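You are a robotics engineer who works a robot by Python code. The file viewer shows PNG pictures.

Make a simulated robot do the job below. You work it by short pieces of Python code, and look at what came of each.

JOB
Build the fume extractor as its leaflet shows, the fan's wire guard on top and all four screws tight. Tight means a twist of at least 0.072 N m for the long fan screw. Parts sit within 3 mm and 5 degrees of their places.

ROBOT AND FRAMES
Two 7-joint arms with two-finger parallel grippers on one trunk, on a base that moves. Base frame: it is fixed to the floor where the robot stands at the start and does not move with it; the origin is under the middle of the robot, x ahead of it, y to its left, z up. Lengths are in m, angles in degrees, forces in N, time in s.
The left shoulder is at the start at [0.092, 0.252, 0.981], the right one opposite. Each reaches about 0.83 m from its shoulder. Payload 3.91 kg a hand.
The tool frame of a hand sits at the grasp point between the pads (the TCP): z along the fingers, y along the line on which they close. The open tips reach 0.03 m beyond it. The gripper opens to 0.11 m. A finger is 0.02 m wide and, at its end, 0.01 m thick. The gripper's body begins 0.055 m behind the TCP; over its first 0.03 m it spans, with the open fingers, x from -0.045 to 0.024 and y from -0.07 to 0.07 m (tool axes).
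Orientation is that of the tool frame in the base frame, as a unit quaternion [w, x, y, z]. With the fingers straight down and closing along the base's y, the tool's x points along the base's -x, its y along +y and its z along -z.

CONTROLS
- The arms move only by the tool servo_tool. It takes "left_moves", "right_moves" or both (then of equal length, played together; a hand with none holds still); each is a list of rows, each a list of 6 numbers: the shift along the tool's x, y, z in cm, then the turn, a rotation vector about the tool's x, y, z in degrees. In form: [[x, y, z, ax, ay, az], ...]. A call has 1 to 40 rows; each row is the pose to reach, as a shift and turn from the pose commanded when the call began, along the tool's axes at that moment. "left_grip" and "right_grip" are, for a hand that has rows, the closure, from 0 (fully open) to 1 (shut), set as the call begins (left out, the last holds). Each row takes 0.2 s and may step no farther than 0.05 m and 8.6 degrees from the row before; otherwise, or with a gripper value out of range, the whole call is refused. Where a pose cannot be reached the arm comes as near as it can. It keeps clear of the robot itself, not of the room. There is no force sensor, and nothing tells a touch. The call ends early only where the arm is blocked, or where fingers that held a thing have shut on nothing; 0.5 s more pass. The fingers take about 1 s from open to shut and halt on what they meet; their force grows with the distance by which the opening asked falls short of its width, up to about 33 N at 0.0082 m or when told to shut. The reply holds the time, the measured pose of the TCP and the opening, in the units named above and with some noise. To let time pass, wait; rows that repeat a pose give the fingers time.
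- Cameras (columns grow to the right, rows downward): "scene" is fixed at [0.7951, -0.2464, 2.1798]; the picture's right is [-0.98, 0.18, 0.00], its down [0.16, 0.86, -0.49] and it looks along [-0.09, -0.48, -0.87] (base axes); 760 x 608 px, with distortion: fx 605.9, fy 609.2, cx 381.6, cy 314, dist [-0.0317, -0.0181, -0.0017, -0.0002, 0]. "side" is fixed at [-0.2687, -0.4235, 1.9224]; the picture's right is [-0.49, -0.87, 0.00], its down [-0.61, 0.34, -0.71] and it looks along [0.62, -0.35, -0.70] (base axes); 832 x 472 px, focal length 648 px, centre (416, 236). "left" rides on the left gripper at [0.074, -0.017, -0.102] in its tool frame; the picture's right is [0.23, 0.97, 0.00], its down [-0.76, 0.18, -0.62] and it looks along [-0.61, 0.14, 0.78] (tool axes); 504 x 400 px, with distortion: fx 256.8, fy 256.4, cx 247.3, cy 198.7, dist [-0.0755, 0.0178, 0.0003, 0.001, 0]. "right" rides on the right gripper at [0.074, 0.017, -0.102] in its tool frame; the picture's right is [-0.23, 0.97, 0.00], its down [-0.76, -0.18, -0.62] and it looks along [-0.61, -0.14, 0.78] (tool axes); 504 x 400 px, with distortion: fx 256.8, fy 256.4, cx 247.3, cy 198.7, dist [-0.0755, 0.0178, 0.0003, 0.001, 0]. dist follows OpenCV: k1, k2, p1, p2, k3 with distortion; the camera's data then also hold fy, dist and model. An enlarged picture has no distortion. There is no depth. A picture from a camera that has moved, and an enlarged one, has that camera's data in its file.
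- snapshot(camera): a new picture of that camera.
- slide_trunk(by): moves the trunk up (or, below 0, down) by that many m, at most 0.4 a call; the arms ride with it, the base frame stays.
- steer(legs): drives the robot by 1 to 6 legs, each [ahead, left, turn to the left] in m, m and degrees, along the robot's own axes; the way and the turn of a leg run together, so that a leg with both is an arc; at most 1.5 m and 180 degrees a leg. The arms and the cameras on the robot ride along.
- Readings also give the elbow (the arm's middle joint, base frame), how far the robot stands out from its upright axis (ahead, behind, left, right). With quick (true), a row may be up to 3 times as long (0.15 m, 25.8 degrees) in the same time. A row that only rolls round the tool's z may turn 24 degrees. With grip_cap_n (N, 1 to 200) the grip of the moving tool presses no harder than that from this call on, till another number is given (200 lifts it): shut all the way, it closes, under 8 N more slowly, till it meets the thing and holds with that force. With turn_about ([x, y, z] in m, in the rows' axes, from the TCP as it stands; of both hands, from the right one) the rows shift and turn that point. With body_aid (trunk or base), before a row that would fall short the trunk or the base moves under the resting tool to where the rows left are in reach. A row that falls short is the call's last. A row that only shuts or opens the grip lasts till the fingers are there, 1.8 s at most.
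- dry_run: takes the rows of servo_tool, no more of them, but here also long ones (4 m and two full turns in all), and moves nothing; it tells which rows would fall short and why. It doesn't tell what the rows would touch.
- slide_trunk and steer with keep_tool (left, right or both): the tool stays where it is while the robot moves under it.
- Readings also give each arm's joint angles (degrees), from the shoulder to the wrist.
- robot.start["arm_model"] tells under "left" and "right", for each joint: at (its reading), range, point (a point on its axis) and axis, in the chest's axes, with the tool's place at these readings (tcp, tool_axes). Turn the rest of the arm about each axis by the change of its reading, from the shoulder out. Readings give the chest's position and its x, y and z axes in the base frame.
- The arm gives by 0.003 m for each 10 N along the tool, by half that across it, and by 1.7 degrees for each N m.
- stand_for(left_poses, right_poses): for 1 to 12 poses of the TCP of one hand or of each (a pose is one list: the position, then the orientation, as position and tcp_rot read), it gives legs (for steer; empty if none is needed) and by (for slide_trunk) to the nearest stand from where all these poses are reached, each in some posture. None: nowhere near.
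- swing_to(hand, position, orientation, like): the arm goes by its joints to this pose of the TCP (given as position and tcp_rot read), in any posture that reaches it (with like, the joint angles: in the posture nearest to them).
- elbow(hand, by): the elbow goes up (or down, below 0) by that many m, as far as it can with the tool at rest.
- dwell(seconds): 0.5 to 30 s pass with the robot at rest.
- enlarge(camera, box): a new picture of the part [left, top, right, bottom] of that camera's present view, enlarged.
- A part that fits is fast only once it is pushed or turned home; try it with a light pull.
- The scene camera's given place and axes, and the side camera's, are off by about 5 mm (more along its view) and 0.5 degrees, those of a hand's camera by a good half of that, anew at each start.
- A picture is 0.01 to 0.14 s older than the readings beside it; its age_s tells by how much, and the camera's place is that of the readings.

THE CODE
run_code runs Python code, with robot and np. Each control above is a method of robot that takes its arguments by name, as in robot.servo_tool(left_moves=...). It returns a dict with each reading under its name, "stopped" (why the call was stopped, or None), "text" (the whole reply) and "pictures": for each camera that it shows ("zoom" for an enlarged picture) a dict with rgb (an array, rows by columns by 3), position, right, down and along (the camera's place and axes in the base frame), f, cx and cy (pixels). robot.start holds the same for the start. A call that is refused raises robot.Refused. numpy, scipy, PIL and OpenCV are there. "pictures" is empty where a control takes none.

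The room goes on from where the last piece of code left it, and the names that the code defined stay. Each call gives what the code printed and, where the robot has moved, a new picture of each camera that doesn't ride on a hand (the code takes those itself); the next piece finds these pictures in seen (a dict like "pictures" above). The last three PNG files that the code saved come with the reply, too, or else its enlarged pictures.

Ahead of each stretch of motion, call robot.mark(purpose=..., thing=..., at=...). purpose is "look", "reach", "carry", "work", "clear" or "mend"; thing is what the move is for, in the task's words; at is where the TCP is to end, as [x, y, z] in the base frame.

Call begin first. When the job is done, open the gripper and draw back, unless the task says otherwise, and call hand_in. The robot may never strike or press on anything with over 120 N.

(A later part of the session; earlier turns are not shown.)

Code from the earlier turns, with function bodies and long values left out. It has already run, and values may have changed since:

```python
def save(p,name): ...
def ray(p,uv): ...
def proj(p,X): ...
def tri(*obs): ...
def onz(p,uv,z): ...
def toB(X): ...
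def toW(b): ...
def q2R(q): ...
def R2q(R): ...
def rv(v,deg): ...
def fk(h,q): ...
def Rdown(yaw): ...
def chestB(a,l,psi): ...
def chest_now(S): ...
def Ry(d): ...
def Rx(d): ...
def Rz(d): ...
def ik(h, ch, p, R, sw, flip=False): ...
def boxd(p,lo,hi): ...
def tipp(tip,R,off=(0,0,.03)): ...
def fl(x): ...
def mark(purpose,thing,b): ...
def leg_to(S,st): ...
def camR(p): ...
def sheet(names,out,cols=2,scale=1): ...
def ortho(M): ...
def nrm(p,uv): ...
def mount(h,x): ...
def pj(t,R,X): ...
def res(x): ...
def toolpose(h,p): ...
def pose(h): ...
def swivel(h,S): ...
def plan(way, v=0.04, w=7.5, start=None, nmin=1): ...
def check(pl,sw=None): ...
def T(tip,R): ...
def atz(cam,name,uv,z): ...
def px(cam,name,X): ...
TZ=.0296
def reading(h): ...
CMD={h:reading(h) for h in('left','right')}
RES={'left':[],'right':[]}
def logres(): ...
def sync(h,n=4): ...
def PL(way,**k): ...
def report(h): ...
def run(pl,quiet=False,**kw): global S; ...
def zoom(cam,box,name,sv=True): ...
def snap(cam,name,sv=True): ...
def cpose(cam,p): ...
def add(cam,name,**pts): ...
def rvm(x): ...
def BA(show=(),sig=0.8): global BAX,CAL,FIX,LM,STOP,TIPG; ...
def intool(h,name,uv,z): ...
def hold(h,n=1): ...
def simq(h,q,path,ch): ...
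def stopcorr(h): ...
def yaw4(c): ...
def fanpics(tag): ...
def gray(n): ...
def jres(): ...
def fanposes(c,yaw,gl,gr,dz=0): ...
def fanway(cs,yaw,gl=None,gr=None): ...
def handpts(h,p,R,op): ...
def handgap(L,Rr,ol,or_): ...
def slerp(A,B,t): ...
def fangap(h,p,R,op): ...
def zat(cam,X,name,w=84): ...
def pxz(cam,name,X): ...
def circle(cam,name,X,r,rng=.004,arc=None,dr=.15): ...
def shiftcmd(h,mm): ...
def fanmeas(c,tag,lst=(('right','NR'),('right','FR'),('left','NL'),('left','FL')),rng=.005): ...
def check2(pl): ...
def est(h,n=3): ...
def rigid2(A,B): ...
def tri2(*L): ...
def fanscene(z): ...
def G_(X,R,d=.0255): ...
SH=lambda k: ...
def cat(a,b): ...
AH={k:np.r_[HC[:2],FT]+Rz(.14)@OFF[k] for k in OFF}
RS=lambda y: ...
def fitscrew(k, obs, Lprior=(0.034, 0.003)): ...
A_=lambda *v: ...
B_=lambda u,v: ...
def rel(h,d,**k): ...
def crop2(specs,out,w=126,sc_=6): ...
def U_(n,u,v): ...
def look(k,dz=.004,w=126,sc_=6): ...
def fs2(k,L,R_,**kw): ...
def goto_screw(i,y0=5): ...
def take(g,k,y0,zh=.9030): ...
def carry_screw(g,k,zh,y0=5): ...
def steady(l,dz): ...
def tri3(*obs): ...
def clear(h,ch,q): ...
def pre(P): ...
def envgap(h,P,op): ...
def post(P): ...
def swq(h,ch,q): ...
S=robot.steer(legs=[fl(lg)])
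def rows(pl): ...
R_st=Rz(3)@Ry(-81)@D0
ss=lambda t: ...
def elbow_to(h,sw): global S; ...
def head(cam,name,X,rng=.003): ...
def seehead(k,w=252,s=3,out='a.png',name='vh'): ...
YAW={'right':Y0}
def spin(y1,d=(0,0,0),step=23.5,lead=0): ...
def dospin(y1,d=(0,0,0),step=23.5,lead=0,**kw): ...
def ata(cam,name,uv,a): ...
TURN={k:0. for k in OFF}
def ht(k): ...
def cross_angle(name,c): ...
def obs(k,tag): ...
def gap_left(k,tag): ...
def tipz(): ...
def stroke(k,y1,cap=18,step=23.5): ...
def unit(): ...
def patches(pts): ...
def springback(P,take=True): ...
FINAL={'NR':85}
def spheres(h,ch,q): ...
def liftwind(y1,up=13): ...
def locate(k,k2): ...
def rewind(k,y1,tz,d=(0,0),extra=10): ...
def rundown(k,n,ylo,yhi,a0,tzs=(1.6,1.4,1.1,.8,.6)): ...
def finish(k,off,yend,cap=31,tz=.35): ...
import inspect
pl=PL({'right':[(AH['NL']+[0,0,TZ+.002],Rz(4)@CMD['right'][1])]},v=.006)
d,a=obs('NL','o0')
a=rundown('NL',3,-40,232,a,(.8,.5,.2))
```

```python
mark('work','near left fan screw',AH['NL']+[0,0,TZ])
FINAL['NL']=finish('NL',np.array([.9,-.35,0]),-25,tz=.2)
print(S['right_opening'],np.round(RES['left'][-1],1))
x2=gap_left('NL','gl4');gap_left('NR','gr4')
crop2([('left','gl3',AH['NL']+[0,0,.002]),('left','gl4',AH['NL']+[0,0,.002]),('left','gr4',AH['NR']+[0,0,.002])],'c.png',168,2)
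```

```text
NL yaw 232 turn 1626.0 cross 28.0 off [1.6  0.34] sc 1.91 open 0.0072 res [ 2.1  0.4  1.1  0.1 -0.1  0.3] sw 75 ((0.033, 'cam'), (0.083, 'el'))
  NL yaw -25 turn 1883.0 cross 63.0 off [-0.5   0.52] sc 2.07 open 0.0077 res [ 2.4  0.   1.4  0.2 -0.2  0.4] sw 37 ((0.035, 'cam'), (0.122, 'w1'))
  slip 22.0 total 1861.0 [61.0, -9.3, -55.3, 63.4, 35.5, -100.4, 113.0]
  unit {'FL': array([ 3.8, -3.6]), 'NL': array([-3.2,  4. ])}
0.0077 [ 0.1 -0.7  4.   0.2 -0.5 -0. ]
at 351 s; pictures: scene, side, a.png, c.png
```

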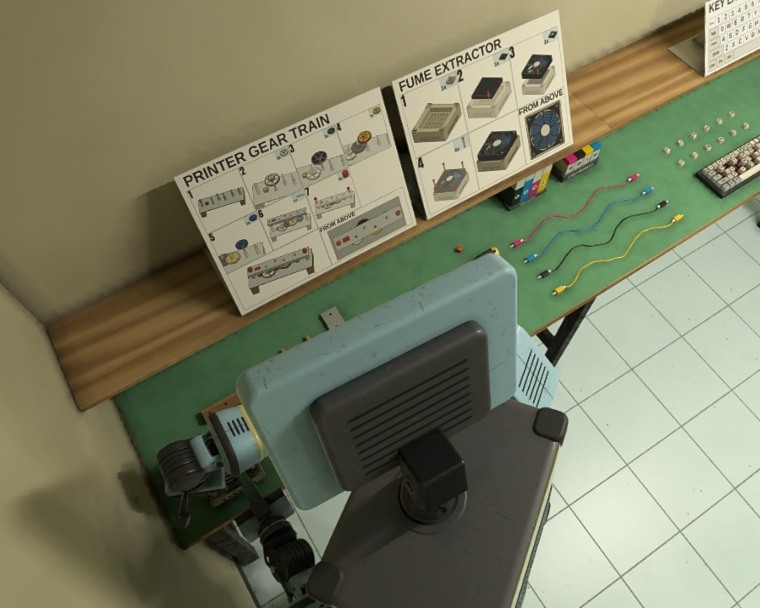

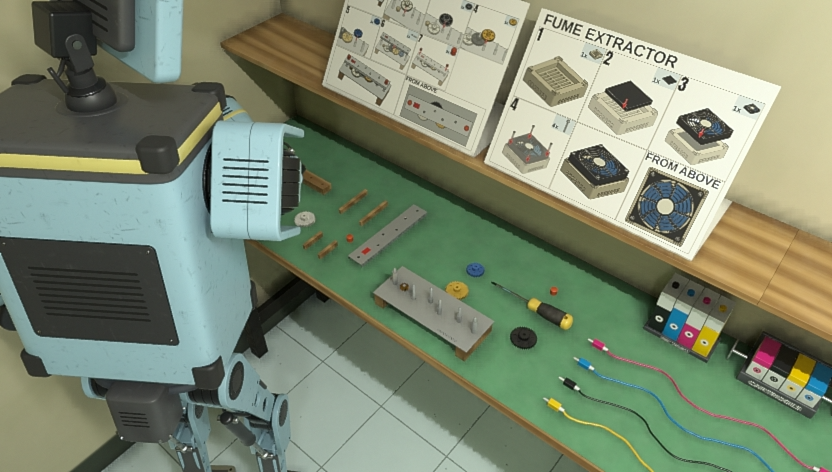

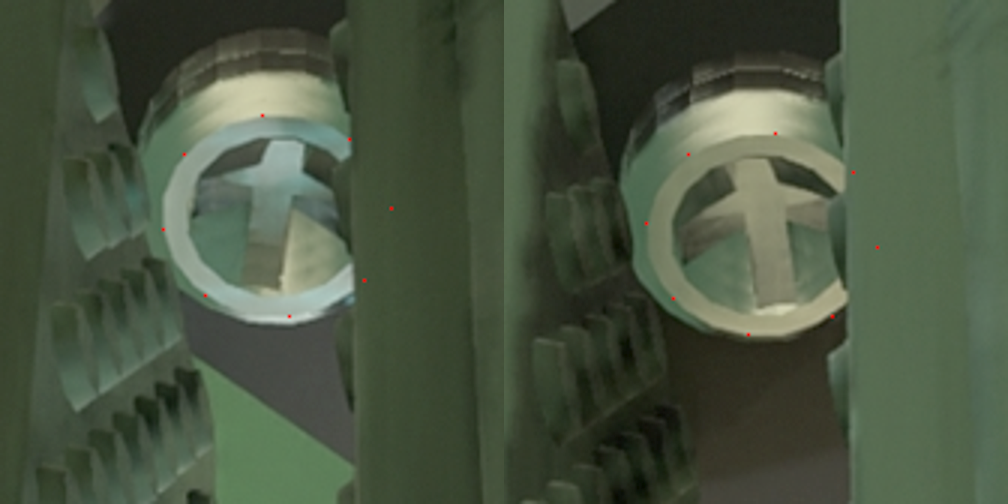

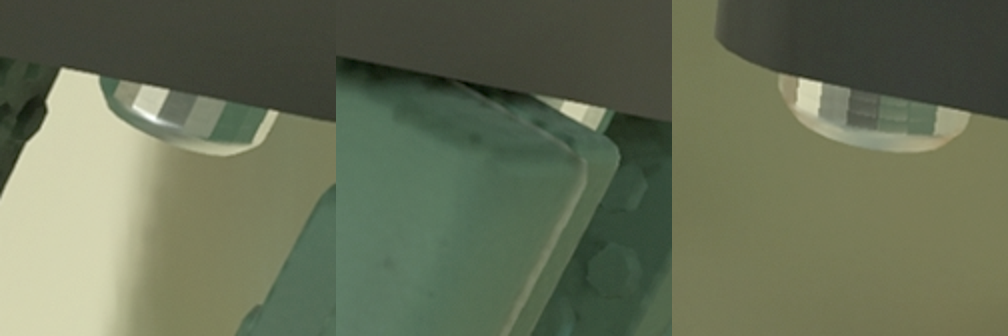

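```python
mark('work','near left fan screw',AH['NL']+[0,0,TZ])
dospin(-38,step=7,quiet=True);d,a=obs('NL','o2');FINAL['NL']=a
crop2([('right','o%d_o'%j,AH['NL']+[0,0,.004]) for j in (1,2)],'a.png',168,3)
```

```text
NL yaw -38 turn 1861.0 cross 62.0 off [0.19 0.52] sc 1.89 open 0.0076 res [ 2.5  1.   1.2  0.1 -0.2  0.1] sw 33 ((0.021, 'cam'), (0.122, 'w1'))
at 352 s; pictures: scene, side, a.png
```

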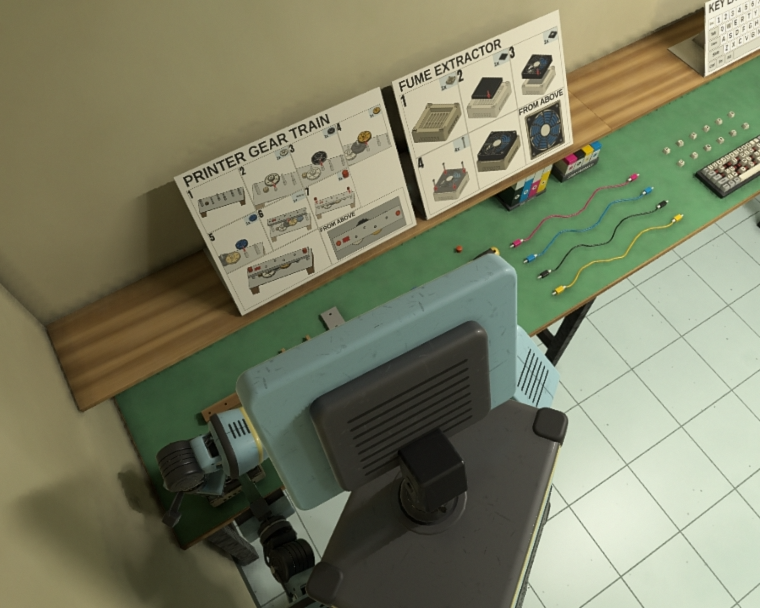

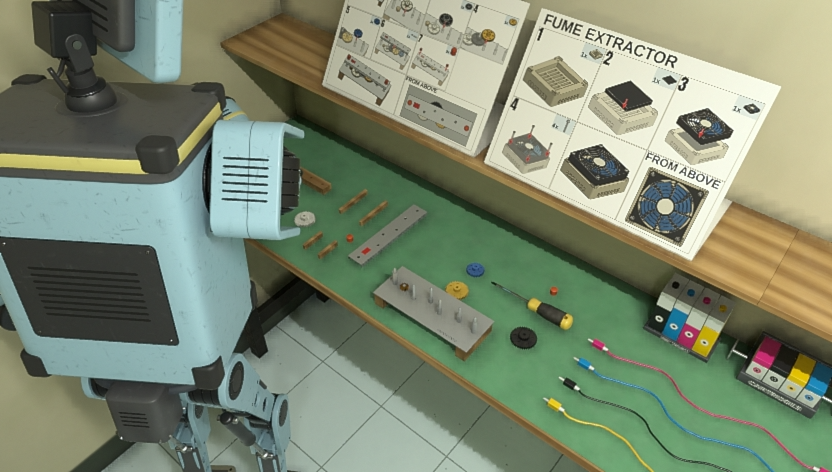

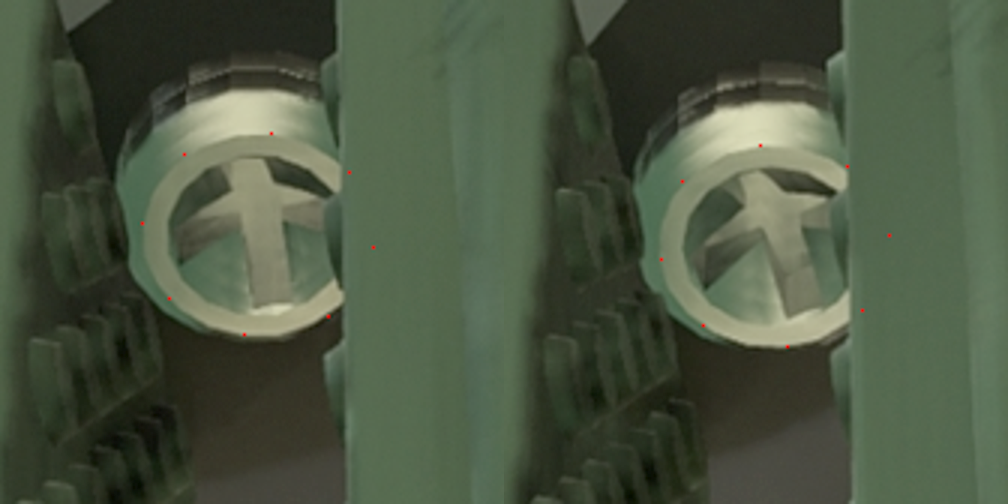

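```python
old=dict(CMD)
l1=rel('left',[[0,0,9],[-22,0,16]],v=.012)
pl1=({'left':CMD['left'],'right':CMD['right']},{'left':[CMD['left']]*2+l1[1]['left'],'right':None})
n=len(pl1[1]['left']);p,R=CMD['right']
zs=np.r_[0,0,0,np.linspace(0,1,n-2)[1:]**1.5*.02]
pl1[1]['right']=[(p+[0,0,z],R) for z in zs]
print(n,zs)
for h in CMD:CMD[h]=pl1[1][h][-1]
pl2=PL({'left':[(CMD['left'][0]+[-.03,0,.004],R_st),(CMD['left'][0]+[-.075,0.0,.01],R_st)],
        'right':[(p+[.004,-.03,.06],Rz(12)@R),(p+[.02,-.15,.115],Rz(50)@R)]},v=.035)
CMD.update(old)
full=cat(pl1,pl2);print(check2(full))
print([handgap(L,R_,.11 if i>=n else 0,.11 if i>=n else .02)[0] for i,(L,R_) in enumerate(zip(full[1]['left'],full[1]['right']))])
print([envgap('left',P,.11) for P in pl2[1]['left']])
```

```text
6 [0.     0.     0.     0.0038 0.0109 0.02  ]
left 14 rows wall (0.102, 'el') shelf (0.303, 'box') end q [-12.  22. -33. 123. -28. -14.  33.] margin [ 54.  36. 109.  21. 136.  98. 139.]
right 14 rows wall (0.021, 'cam') shelf (0.07, 'f2') end q [  60.   14.  -50.  107.   54. -122.   90.] margin [109.  13.  94.  37. 110.  -7.  47.]
every row is in reach
0.021
[np.float64(0.034), np.float64(0.034), np.float64(0.034), np.float64(0.037), np.float64(0.038), np.float64(0.041), np.float64(0.029), np.float64(0.054), np.float64(0.056), np.float64(0.077), np.float64(0.102), np.float64(0.125), np.float64(0.126), np.float64(0.122)]
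[np.float64(0.021270965735957253), np.float64(0.03811315580882077), np.float64(0.050574908048628506), np.float64(0.06223057983618441), np.float64(0.07221078486302453), np.float64(0.07964215959970093), np.float64(0.0830879338768646), np.float64(0.0839359374025027)]
at 352 s; pictures: scene, side
```

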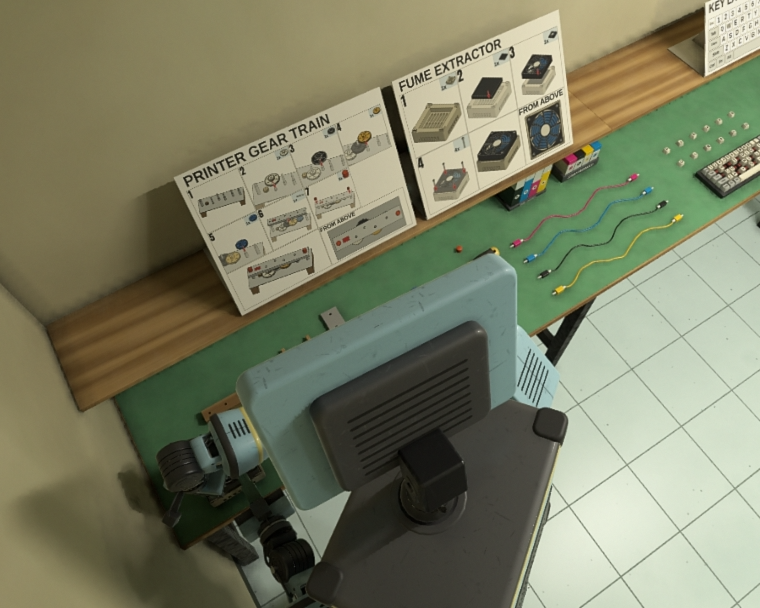

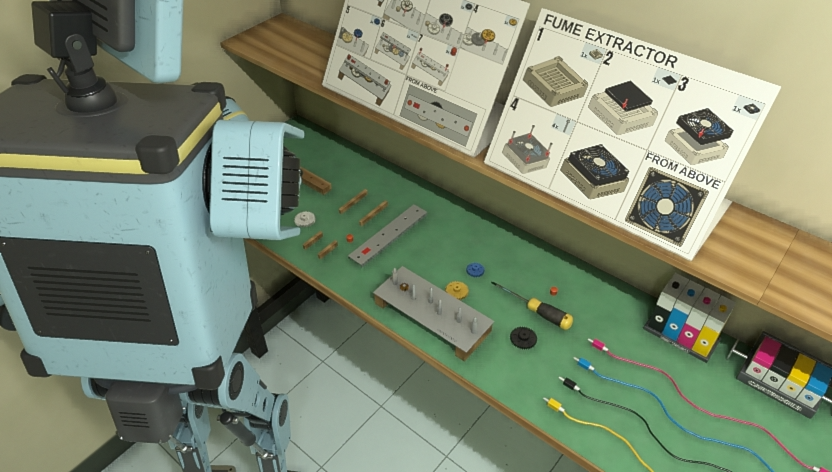

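```python
for h in CMD:CMD[h]=pl1[1][h][-1]
pl2=PL({'left':[(CMD['left'][0]+[-.03,0,.004],R_st),(CMD['left'][0]+[-.075,0.0,.01],R_st)],
        'right':[(p+[.004,-.03,.06],Rx(5)@Rz(12)@R),(p+[.02,-.14,.115],Rx(24)@Rz(42)@R)]},v=.035)
CMD.update(old)
g=check2(cat(pl1,pl2));print(g,pl2[1]['right'][-1][1][:,2])
if g>.015:
    mark('clear','fume extractor',pl2[1]['right'][-1][0])
    if run(pl1,right_grip=1-.030/.11) and S['right_opening']>.02:
        run(pl2,left_grip=0,right_grip=0)
        snap('right','fr');zoom('scene',[175,415,285,513],'fs');snap('left','fl_')
```

```text
left 14 rows wall (0.102, 'el') shelf (0.303, 'box') end q [-12.  22. -33. 123. -28. -14.  33.] margin [ 54.  36. 109.  21. 136.  98. 139.]
right 14 rows wall (0.021, 'cam') shelf (0.078, 'f2') end q [  50.   21.  -44.  119.   48. -102.   94.] margin [110.  13.  94.  25. 116.   6.  47.]
every row is in reach
0.021 [ 0.      0.4067 -0.9135]
left cmd [ 0.0005 -0.1864  0.8921] open 0.0 q [1.1, 16.8, -37.9, 113.5, -27.2, -17.7, 34.4] sw 12 ((0.098, 'el'), (0.32, 'box'))
   read-cmd [-1.95 -1.11 -0.89  0.04  0.2  -0.23]
right cmd [ 0.054  -0.1105  0.9148] open 0.0304 q [60.6, -10.3, -51.6, 65.6, 32.8, -104.5, 125.4] sw 33 ((0.021, 'cam'), (0.119, 'w1'))
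   read-cmd [ 3.54  0.26 -0.62  0.06 -0.22  0.14]
left cmd [-0.0745 -0.1864  0.9021] open 0.1103 q [-11.7, 22.8, -33.2, 123.7, -29.2, -14.3, 34.8] sw 11 ((0.105, 'el'), (0.383, 'box'))
   read-cmd [-0.36 -0.17  0.88  0.05  0.32 -0.34]
right cmd [ 0.074  -0.2505  1.0098] open 0.1096 q [58.4, 27.4, -53.2, 119.5, 54.4, -94.5, 100.8] sw 52 ((0.211, 'b1'), (0.047, 'el'))
   read-cmd [ 1.15 -0.04  0.09  0.09 -0.28  0.08]
at 356 s; pictures: scene, side, fr.png, fs.png, fl_.png
```

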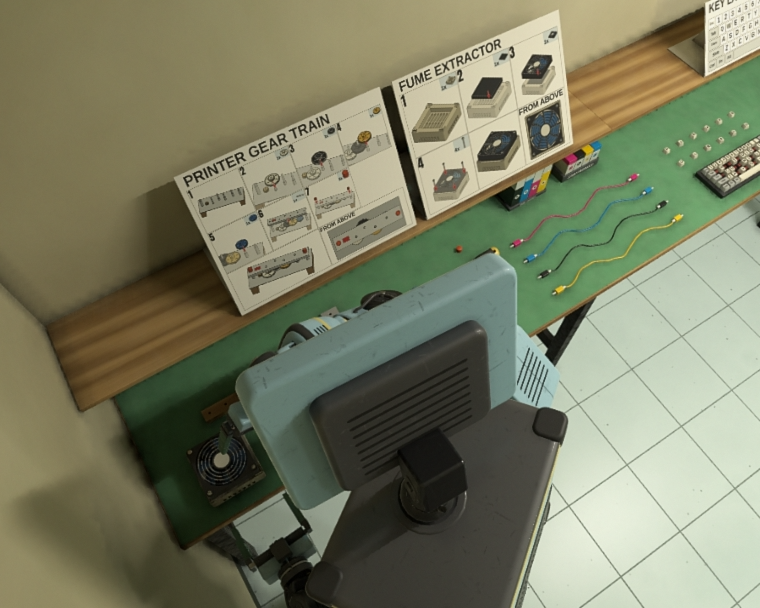

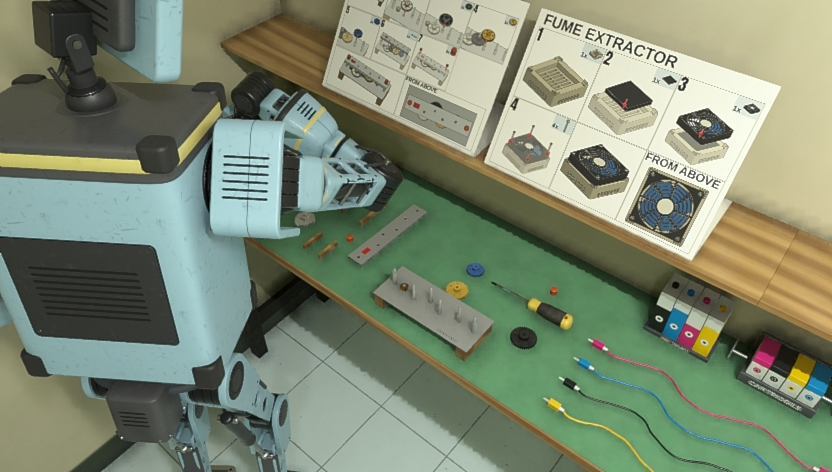

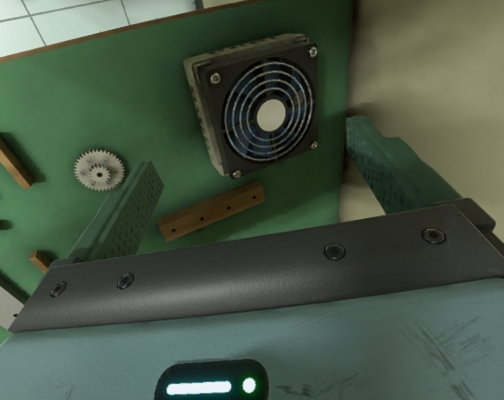

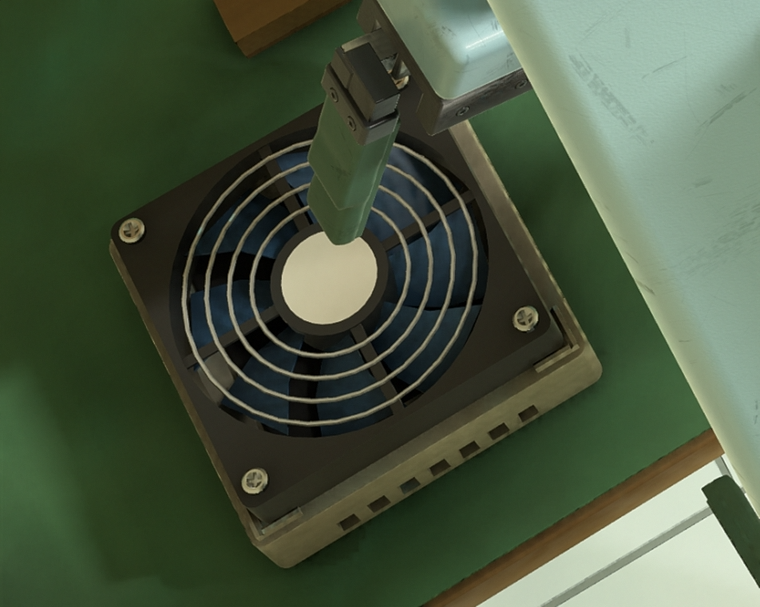

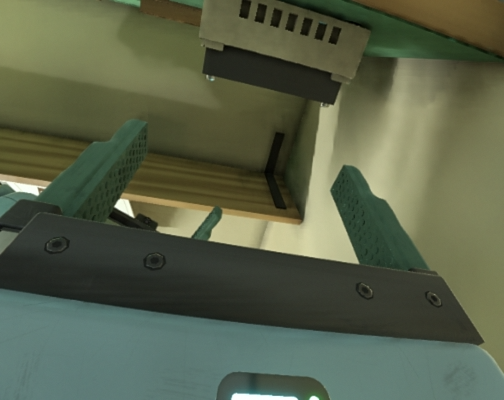

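```python
sp=[]
for k in('FL','FR','NL','NR'):
    X=AH[k]+[0,0,ht(k)];zat('right',X,'e'+k);c,sc=head('right','e'+k,X,.005);print(k,np.round((c-X)*1000,1),round(sc,2),'cross',cross_angle('e'+k,c),'was',FINAL[k]);sp.append(('right','e'+k,c))
crop2(sp,'a.png',110,3)
zoom('left',[185,0,385,159],'fl2')
zoom('side',[480,0,790,260],'leaf')
```

```text
FL [ 0.2 -2.2  0. ] 1.87 cross 78.0 was 79.0
FR [-0.9 -1.3  0. ] 1.84 cross 49.0 was 49.0
NL [ 0.8 -1.3  0. ] 2.05 cross 61.0 was 62.0
NR [-0.3 -0.4  0. ] 1.97 cross 84.0 was 85
at 356 s; pictures: a.png, fl2.png, leaf.png
```

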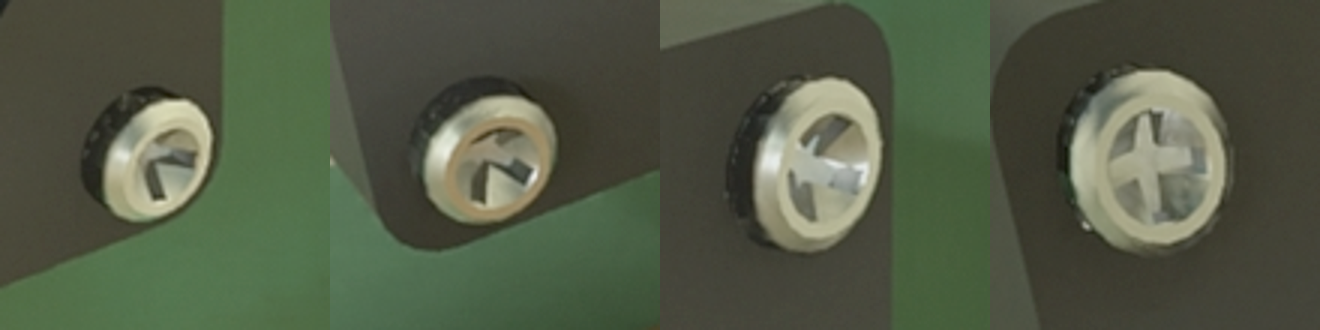

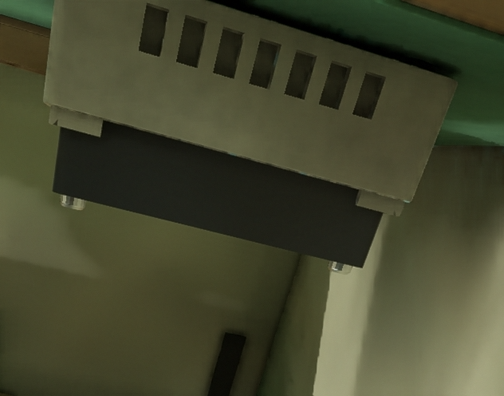

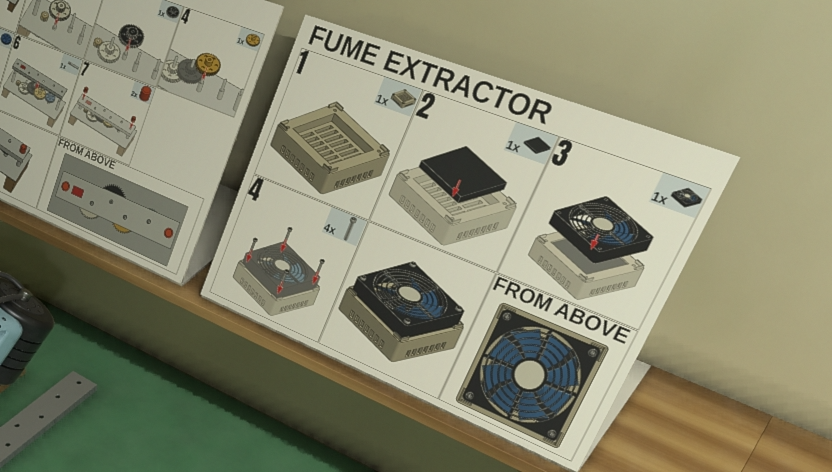

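Request:
hand_in()

```text
Handed in.
```

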